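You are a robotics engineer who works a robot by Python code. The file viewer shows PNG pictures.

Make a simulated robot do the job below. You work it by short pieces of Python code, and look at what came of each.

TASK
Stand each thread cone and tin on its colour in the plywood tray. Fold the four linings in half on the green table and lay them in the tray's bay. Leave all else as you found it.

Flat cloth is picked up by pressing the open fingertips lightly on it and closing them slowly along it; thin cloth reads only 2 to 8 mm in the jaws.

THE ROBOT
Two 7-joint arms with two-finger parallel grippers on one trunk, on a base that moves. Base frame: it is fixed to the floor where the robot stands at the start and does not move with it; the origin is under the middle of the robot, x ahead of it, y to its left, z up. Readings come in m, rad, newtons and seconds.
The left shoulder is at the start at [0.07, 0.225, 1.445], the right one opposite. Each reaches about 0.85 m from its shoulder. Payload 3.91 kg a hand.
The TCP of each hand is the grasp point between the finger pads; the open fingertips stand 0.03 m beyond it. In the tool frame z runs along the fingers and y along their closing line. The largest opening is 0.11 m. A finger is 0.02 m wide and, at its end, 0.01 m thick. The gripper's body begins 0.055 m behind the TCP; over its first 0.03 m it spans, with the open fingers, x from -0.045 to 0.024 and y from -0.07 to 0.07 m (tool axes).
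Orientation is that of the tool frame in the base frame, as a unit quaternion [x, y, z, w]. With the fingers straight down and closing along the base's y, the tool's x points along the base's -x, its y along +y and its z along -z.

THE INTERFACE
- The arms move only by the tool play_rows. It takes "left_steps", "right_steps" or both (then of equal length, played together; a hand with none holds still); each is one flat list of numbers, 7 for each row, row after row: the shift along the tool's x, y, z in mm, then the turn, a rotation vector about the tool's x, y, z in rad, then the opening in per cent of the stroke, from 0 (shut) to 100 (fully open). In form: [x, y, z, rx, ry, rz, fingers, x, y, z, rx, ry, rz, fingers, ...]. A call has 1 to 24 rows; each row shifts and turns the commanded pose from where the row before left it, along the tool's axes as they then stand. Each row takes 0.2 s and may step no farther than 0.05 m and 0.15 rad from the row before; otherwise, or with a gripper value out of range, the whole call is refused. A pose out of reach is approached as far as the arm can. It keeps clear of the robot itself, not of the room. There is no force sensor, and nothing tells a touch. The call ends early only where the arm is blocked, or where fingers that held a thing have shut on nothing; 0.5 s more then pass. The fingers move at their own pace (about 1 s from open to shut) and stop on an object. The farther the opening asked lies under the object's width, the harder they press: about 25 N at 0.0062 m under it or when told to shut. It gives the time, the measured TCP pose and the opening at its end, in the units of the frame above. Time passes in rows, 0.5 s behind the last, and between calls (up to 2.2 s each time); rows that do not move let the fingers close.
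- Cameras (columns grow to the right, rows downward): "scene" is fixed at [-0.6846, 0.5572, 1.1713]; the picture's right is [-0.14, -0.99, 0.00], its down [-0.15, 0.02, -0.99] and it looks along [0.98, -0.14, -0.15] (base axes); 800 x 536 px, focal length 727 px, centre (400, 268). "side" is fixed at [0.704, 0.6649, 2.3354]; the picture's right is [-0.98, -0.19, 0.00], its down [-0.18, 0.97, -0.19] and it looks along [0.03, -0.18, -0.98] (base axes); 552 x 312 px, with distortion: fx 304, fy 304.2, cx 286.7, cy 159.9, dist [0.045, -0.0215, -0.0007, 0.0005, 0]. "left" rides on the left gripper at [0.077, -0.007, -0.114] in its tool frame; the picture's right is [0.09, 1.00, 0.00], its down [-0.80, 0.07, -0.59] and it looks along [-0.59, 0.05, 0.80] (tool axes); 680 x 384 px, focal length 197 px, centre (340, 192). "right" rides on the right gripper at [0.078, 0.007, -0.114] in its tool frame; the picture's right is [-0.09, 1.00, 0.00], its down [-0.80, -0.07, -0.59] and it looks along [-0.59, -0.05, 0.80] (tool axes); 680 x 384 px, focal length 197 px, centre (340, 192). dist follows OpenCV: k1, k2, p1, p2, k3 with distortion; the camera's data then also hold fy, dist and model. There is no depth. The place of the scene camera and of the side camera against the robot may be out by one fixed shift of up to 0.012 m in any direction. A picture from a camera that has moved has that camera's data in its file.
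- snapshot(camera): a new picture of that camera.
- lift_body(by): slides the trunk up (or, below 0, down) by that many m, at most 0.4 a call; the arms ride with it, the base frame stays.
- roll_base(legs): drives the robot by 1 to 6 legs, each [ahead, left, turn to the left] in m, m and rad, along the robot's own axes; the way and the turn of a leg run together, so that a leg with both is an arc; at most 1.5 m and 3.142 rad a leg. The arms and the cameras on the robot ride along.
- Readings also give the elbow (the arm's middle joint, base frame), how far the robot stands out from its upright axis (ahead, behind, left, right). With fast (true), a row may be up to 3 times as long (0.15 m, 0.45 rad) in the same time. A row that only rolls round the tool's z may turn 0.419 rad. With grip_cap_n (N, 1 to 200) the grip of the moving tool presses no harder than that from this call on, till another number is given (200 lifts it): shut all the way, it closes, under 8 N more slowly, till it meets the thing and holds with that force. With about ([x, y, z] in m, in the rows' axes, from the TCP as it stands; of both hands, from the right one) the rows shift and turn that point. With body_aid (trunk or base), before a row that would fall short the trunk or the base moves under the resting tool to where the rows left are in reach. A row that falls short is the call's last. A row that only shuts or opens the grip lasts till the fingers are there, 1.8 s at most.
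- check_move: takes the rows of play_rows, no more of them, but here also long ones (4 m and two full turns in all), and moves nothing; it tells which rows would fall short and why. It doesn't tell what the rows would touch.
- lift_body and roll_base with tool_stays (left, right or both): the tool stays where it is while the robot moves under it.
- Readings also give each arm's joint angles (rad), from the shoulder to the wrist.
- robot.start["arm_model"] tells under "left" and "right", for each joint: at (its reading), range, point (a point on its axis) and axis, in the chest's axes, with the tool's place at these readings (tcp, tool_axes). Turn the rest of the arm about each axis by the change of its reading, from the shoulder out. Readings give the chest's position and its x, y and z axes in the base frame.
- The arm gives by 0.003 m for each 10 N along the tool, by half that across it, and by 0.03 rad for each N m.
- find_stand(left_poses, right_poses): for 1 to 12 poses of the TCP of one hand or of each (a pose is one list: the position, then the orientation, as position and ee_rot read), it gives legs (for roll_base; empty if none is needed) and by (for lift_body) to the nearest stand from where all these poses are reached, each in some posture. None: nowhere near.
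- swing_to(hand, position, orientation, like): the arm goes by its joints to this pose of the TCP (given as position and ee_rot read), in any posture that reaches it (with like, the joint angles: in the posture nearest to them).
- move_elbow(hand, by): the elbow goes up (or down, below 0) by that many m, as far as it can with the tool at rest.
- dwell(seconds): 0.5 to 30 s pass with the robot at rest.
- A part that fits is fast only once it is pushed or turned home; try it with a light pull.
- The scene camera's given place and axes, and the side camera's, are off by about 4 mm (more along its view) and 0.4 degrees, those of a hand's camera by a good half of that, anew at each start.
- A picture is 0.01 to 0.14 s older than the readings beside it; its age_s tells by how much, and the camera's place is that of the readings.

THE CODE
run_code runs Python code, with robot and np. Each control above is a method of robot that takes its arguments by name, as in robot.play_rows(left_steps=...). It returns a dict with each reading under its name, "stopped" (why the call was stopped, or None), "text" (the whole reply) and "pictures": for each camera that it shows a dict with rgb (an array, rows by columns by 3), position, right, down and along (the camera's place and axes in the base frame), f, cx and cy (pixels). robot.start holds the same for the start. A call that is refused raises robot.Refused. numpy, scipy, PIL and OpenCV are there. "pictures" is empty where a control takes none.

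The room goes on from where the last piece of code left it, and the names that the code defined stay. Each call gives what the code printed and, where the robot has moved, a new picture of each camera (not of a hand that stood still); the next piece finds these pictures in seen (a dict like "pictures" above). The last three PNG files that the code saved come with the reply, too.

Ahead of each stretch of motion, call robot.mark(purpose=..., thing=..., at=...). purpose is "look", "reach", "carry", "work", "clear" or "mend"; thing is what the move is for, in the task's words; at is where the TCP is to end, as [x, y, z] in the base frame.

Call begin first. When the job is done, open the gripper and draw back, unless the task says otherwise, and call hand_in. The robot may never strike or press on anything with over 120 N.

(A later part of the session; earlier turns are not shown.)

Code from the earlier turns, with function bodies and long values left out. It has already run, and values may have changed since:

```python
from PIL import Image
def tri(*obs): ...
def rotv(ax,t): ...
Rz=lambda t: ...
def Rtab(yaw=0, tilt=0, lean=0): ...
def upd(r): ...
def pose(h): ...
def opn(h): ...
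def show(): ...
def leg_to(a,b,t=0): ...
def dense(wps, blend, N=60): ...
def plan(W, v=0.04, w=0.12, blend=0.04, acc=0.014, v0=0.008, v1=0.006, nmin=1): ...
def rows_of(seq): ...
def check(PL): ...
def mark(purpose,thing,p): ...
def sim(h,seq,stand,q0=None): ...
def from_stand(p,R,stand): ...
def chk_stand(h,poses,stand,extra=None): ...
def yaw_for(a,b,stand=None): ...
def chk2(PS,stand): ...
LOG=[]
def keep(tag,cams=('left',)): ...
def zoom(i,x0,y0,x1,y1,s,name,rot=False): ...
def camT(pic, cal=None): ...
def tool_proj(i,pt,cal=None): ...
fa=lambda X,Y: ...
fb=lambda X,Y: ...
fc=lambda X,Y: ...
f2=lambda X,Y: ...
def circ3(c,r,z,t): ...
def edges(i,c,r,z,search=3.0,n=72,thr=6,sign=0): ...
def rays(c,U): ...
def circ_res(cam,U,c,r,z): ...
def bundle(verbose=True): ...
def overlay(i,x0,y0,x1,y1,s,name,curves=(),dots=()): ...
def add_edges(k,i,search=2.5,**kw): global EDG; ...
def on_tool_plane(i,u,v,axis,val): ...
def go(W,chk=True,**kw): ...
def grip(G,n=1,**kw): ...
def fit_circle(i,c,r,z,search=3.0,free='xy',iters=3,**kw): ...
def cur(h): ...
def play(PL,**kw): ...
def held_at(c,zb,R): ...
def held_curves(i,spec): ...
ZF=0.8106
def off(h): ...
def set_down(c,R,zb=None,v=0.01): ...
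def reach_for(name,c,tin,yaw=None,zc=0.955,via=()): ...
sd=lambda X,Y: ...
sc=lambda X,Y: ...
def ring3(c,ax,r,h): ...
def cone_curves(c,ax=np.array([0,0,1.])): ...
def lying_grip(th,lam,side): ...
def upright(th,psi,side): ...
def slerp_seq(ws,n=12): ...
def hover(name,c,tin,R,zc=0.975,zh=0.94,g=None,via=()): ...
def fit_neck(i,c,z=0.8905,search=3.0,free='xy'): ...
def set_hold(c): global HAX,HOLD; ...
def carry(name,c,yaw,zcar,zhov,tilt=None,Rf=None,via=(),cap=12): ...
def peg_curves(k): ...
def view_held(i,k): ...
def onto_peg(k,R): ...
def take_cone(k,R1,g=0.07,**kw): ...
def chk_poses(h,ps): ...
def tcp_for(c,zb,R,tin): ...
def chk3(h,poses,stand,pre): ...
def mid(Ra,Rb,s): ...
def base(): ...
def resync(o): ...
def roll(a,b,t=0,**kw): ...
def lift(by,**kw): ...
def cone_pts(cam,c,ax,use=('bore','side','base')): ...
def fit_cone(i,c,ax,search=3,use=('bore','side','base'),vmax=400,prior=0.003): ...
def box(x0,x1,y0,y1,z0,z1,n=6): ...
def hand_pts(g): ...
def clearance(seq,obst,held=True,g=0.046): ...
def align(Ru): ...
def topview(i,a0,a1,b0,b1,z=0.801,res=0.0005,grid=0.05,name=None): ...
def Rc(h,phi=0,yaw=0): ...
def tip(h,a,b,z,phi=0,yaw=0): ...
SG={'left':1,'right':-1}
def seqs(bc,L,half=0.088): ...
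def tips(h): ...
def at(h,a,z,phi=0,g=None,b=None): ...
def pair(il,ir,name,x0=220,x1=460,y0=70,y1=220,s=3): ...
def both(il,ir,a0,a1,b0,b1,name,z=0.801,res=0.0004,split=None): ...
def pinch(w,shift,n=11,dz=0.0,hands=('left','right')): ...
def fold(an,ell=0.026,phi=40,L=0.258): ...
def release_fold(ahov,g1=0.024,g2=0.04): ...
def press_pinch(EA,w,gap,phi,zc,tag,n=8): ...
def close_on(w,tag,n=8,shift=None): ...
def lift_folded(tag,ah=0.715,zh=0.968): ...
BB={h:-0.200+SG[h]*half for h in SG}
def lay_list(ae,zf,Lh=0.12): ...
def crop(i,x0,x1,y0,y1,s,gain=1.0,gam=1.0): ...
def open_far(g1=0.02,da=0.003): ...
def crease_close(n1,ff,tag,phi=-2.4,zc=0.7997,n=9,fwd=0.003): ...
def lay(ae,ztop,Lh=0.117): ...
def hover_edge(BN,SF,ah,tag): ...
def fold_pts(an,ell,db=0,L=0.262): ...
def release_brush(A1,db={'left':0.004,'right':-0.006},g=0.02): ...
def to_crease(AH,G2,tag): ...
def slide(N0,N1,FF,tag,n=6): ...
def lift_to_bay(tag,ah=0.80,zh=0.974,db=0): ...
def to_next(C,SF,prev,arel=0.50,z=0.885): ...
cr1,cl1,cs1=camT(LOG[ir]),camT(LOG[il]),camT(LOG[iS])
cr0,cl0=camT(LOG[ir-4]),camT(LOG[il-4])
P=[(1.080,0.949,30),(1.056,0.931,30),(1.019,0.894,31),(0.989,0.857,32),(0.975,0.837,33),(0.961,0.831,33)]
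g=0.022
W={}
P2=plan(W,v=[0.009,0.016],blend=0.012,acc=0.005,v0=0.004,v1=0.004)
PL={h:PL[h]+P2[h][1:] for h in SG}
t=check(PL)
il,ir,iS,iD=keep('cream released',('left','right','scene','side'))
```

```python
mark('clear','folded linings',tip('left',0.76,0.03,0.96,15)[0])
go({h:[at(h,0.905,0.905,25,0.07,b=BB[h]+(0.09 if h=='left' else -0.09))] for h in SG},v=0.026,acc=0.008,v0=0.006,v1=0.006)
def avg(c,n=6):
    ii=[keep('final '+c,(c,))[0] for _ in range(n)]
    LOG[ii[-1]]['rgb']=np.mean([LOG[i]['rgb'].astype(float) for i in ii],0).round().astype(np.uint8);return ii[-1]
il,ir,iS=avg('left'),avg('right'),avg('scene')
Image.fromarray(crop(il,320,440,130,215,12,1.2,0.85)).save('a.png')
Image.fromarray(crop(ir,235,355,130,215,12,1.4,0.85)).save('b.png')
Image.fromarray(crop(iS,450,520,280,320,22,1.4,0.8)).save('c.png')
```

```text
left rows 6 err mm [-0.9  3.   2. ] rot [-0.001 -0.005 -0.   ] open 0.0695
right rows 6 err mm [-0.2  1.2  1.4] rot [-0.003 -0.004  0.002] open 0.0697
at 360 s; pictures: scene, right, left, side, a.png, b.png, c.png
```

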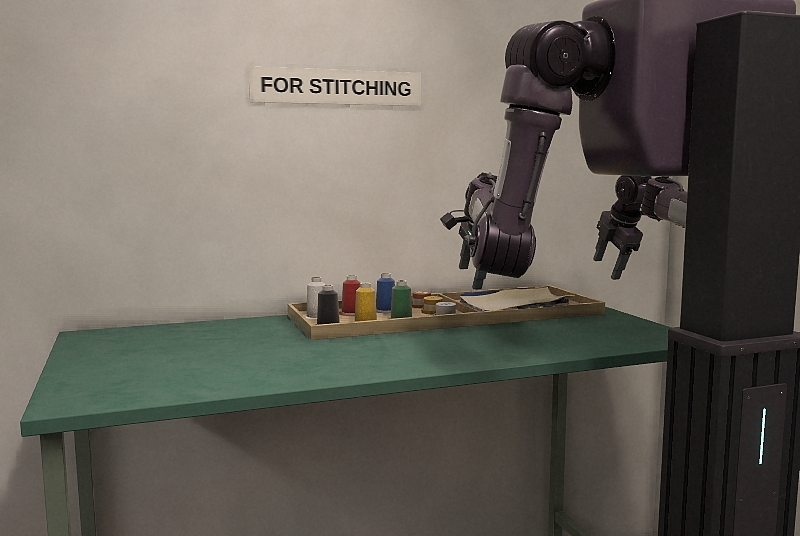

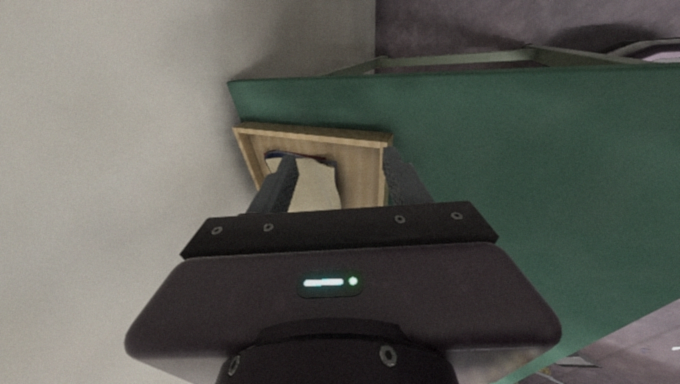

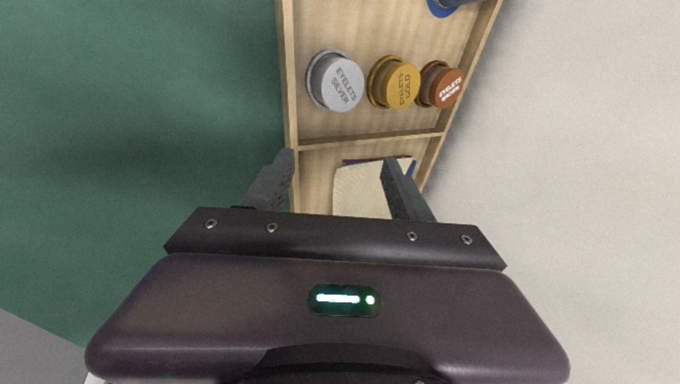

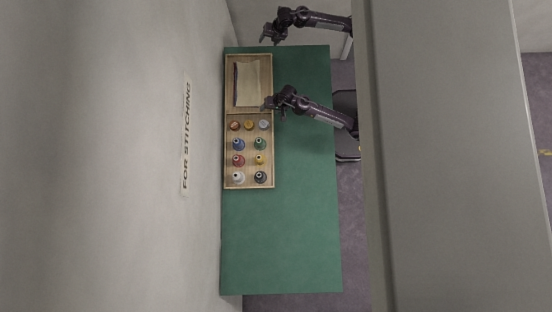

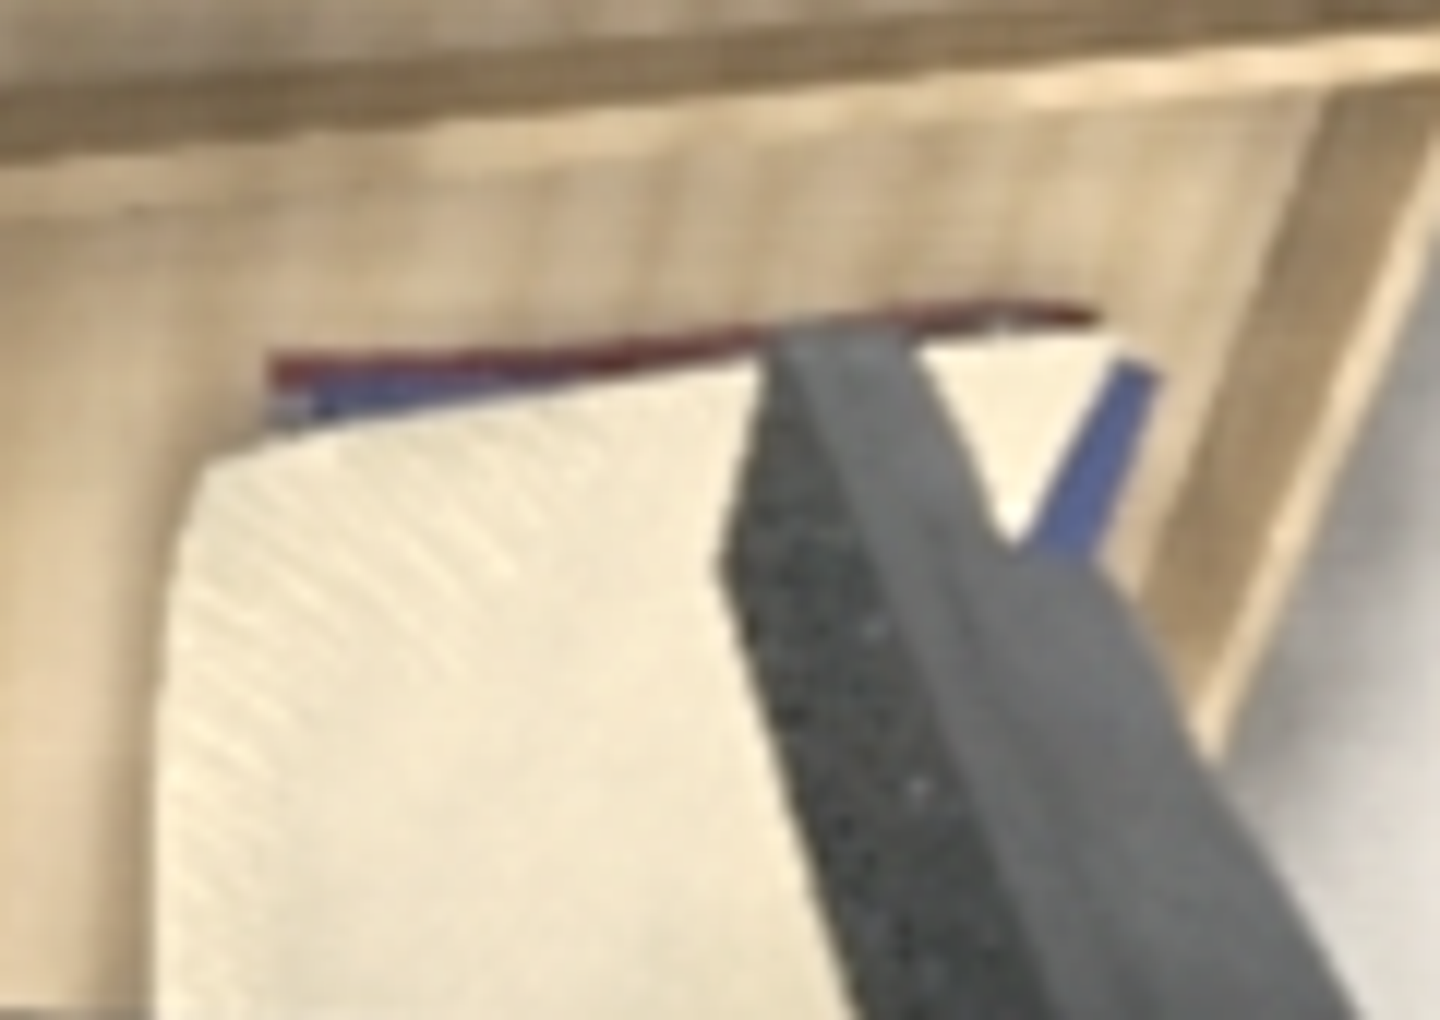

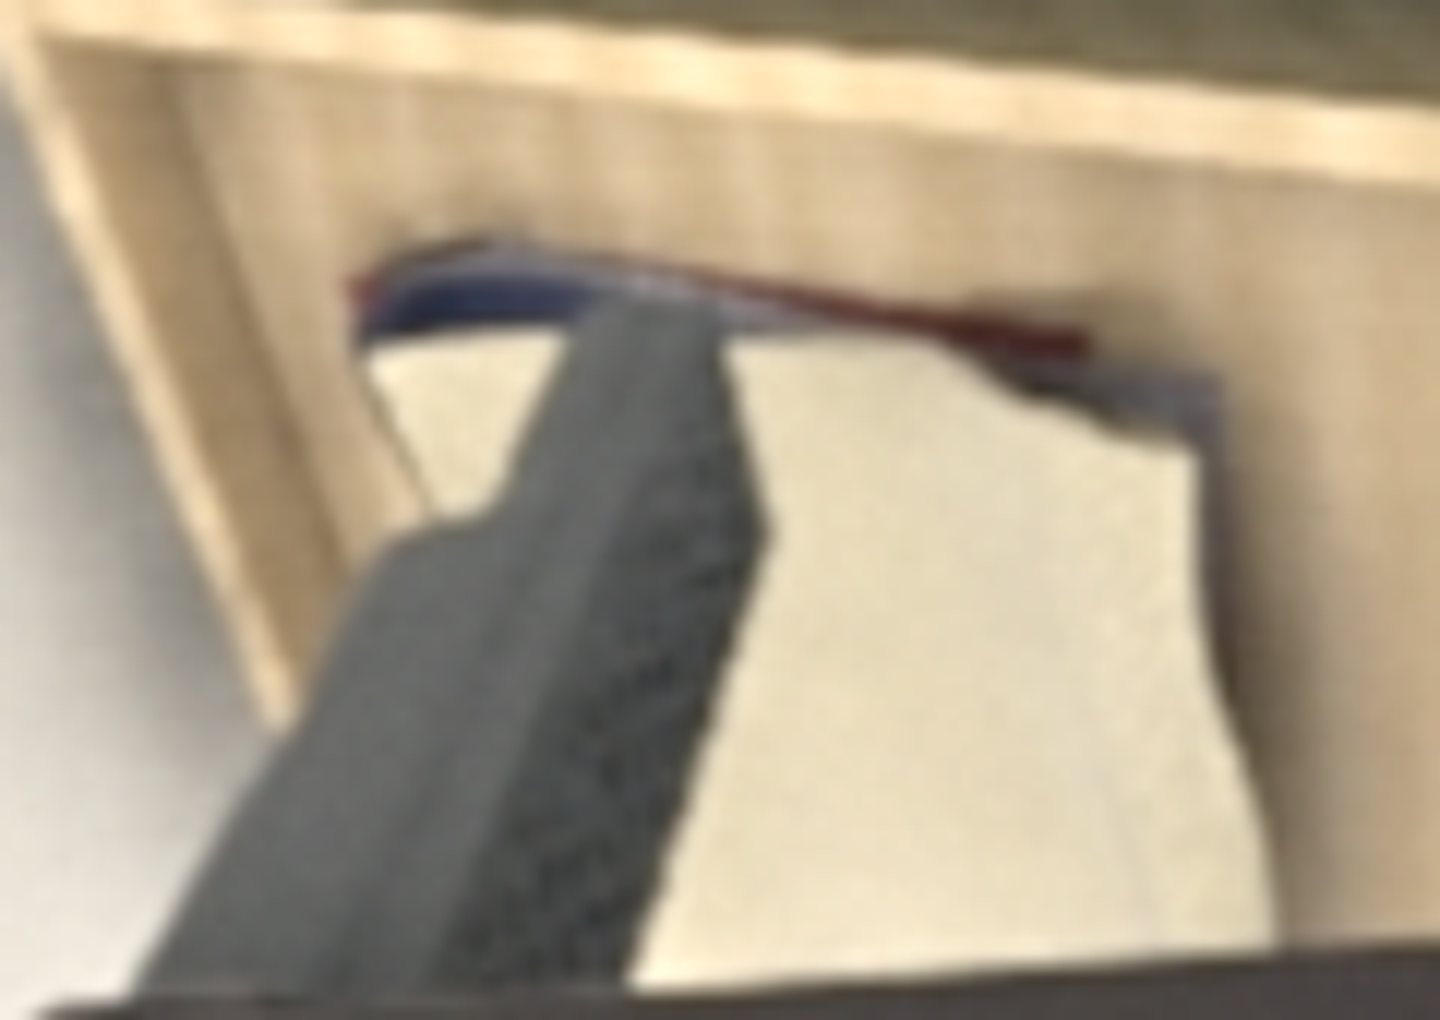

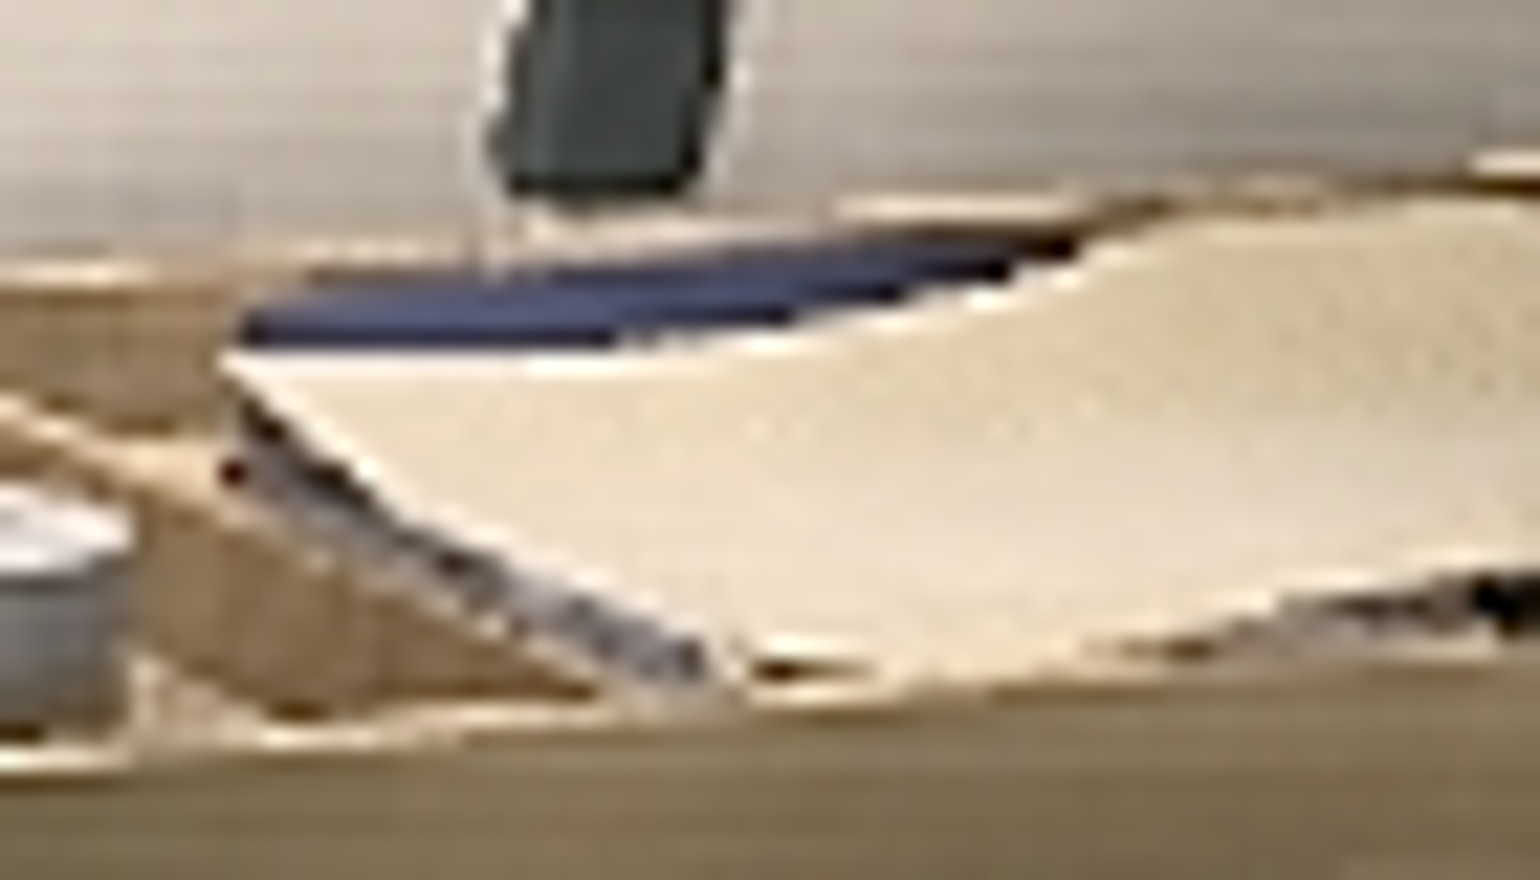

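```python
cl,cr,cs=camT(LOG[il]),camT(LOG[ir]),camT(LOG[iS])
print('cream back left',tri((cl,320+1135/12,130+335/12),(cs,450+222/22,280+355/22)))
print('cream front left',tri((cl,320+205/12,130+465/12),(cs,450+745/22,280+660/22)))
print('cream back right',tri((cr,235+368/12,130+355/12),(cs,450+1075/11,270+190/11)))
print('cream front right',tri((cr,235+1198/12,130+458/12),(cs,450+1372/11,270+285/11)))
mark('clear','folded linings',tip('left',0.76,0.03,0.96,18)[0])
go({'left':[at('left',0.76,0.96,18,0.10,b=0.03)],'right':[at('right',0.76,0.96,18,0.10,b=-0.385)]},v=0.034,acc=0.008,v0=0.006,v1=0.005)
show()
iS,iD=avg('scene',4),avg('side',6);il,ir=keep('end',('left','right'))
Image.fromarray(crop(iS,270,630,255,350,5,1.25,0.9)).save('a.png')
Image.fromarray(crop(iD,205,355,35,205,6,1.25,0.9)).save('b.png')
S0=robot.start['pictures']
Image.fromarray(np.vstack([np.hstack([S0['scene']['rgb'],LOG[iS]['rgb']]),np.array(Image.fromarray(np.hstack([S0['side']['rgb'],LOG[iD]['rgb']])).resize((1600,452),Image.BICUBIC))])).save('c.png')
```

```text
cream back left (array([ 1.0804, -0.0748,  0.8293]), [0.0003, 0.0003])
cream front left (array([ 0.9473, -0.0767,  0.8206]), [0.001, 0.001])
cream back right (array([ 1.0729, -0.3232,  0.8382]), [0.0002, 0.0002])
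cream front right (array([ 0.9512, -0.3263,  0.8365]), [0.0005, 0.0005])
left rows 8 err mm [-1.5  3.2  1.3] rot [ 0.004 -0.005  0.004] open 0.0984
right rows 8 err mm [0.5 0.5 1.4] rot [ 0.001 -0.     0.002] open 0.0986
left [0.7498 0.0314 0.9885] z [ 0.3136  0.0051 -0.9495] y [0.9495 0.0025 0.3137] open 0.0984 q [-0.32  0.03 -0.09  2.34 -0.3  -1.7  -1.17] elb [0.3616 0.0879 1.0351]
right [ 0.7511 -0.3844  0.989 ] z [ 0.3091  0.0011 -0.951 ] y [-0.951  -0.0016 -0.3091] open 0.0986 q [-0.31 -0.16  0.15  2.34 -0.28 -1.7  -1.52] elb [ 0.3636 -0.3258  1.037 ]
base [ 0.368  -0.1448 -0.0066] chest z 1.3258 stopped None t 362.6
at 363 s; pictures: scene, right, left, side, a.png, b.png, c.png
```

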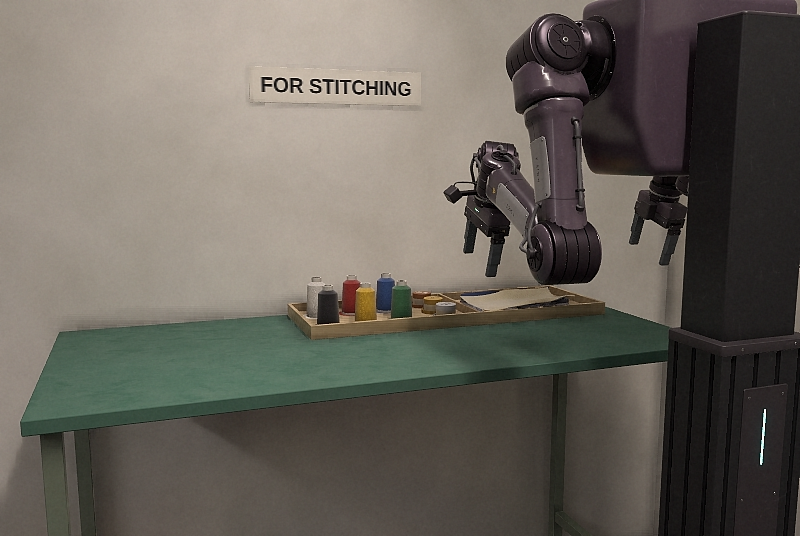

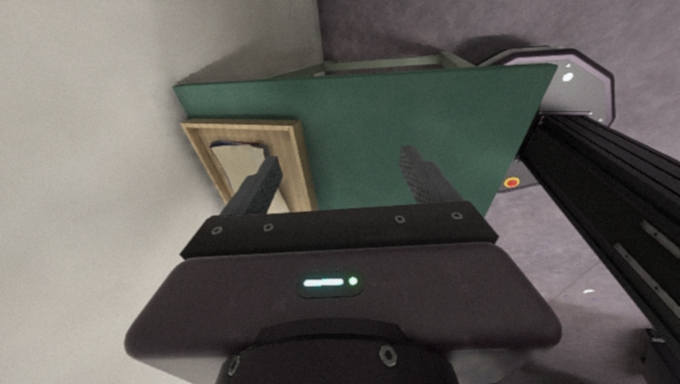

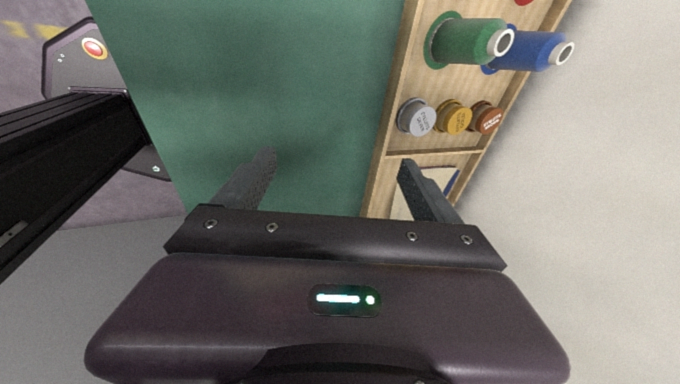

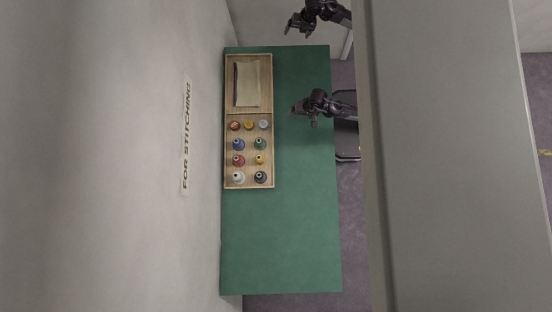

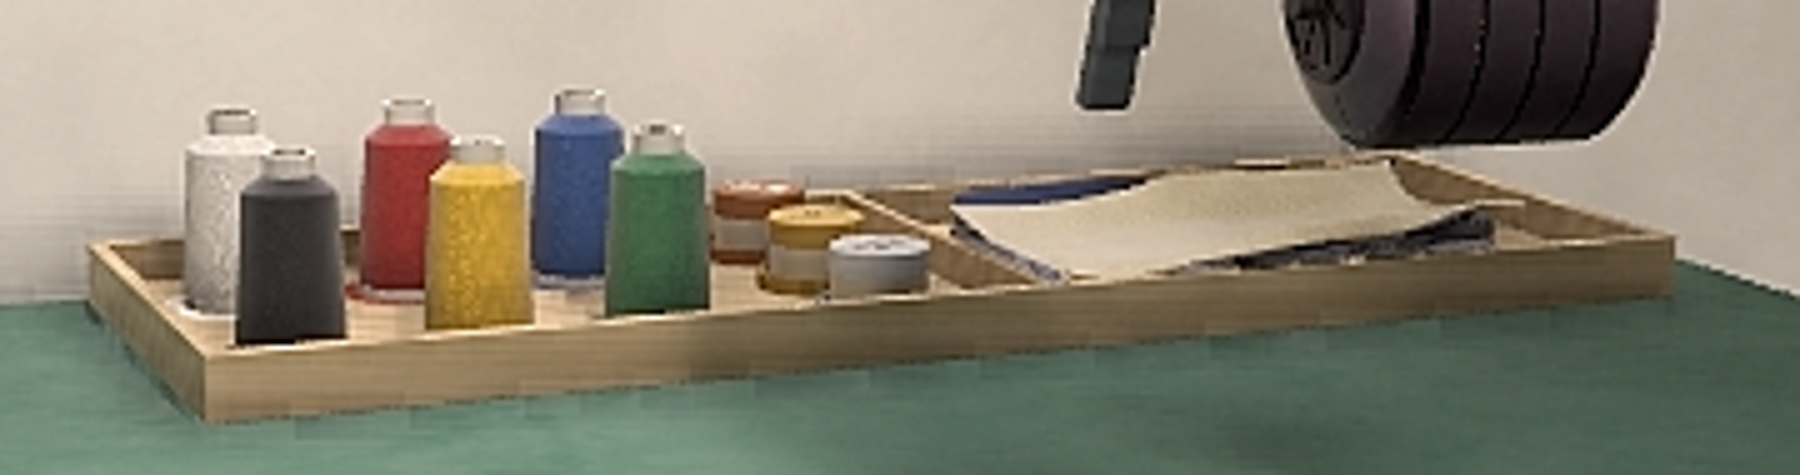

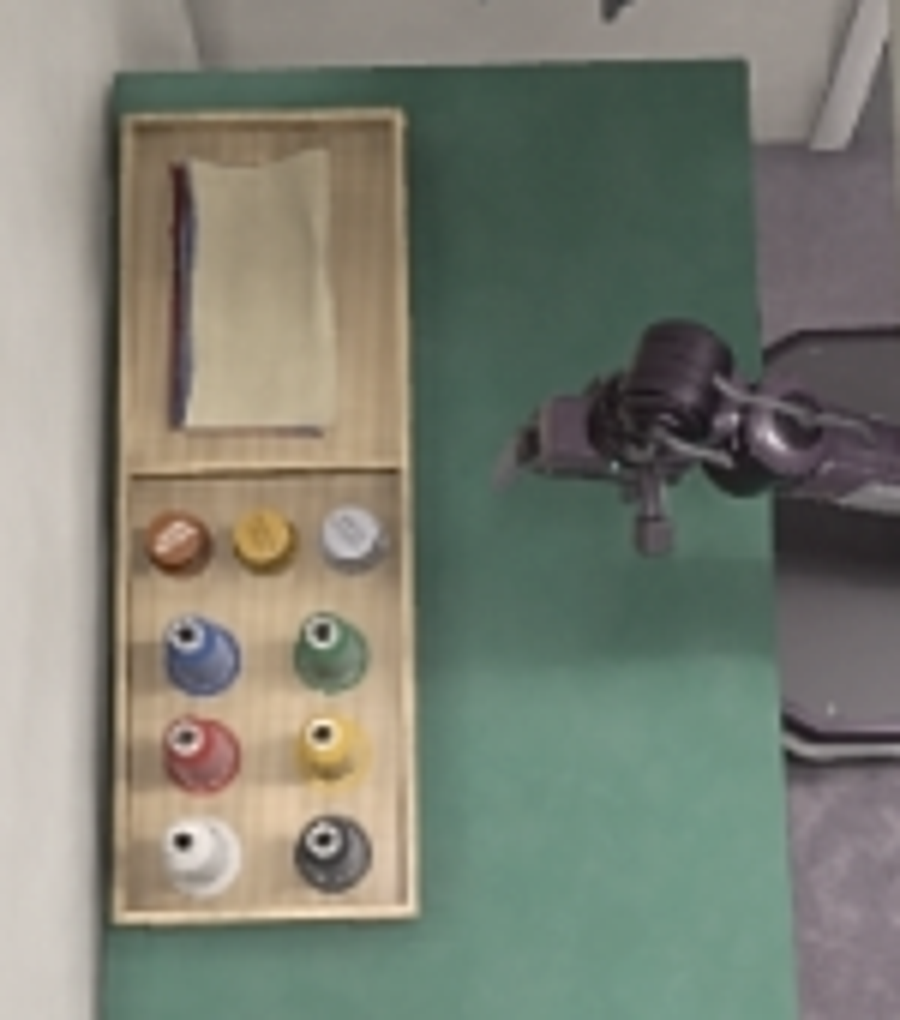

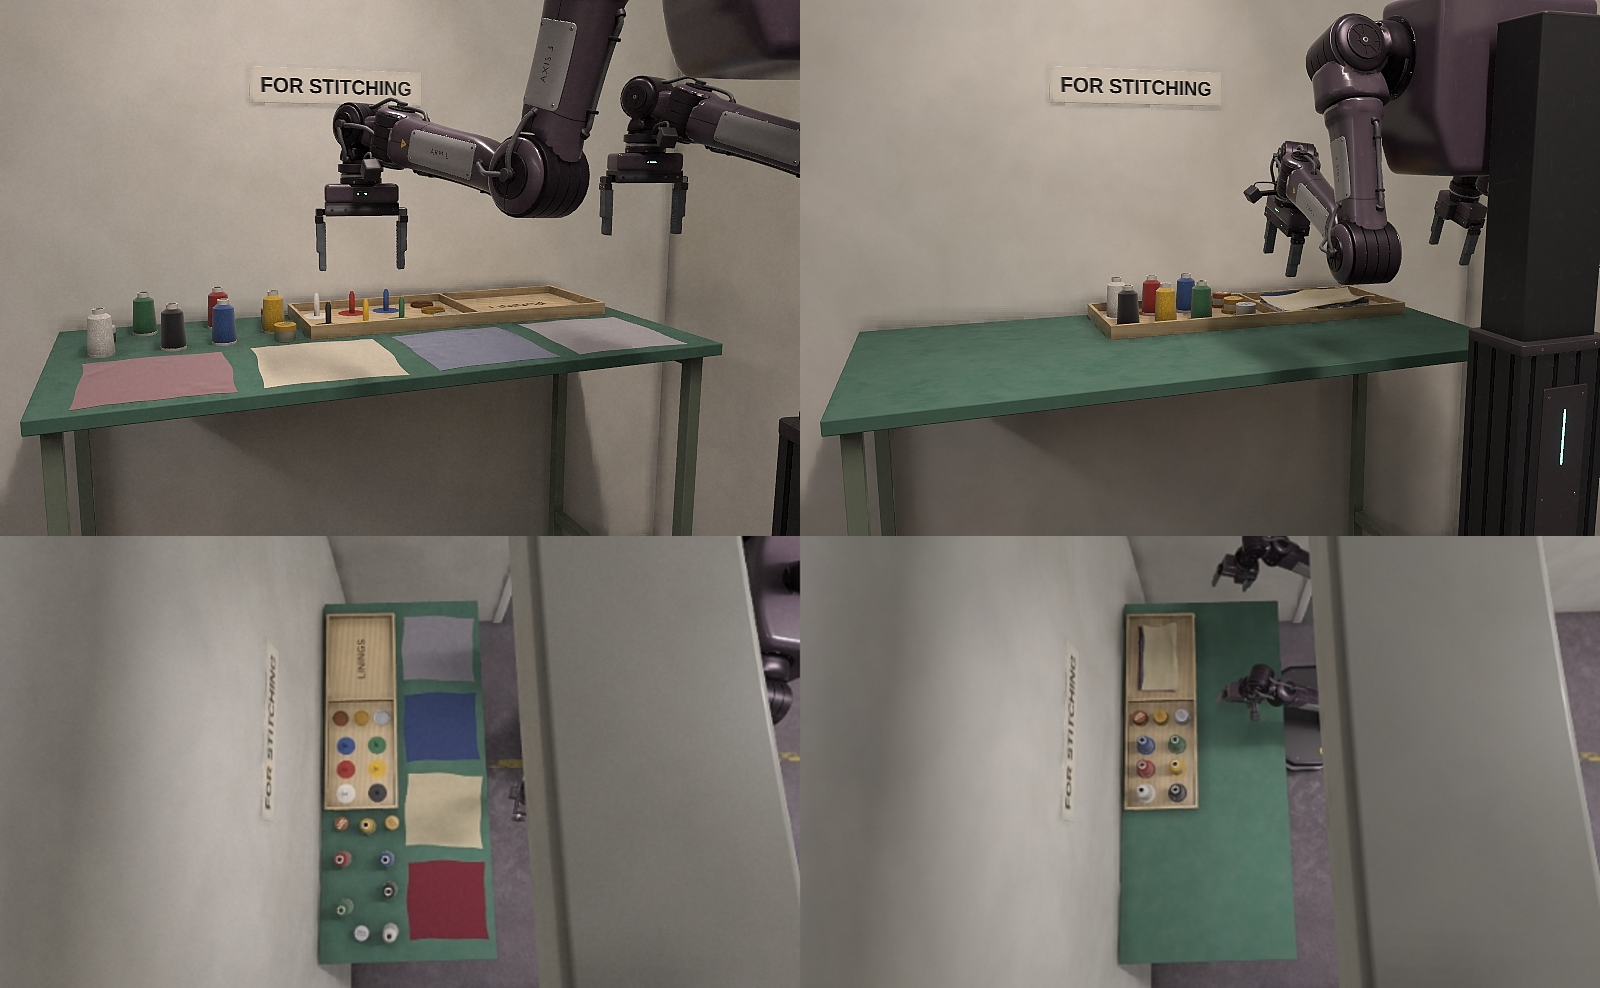

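Request:
hand_in()

```text
Handed in.
```

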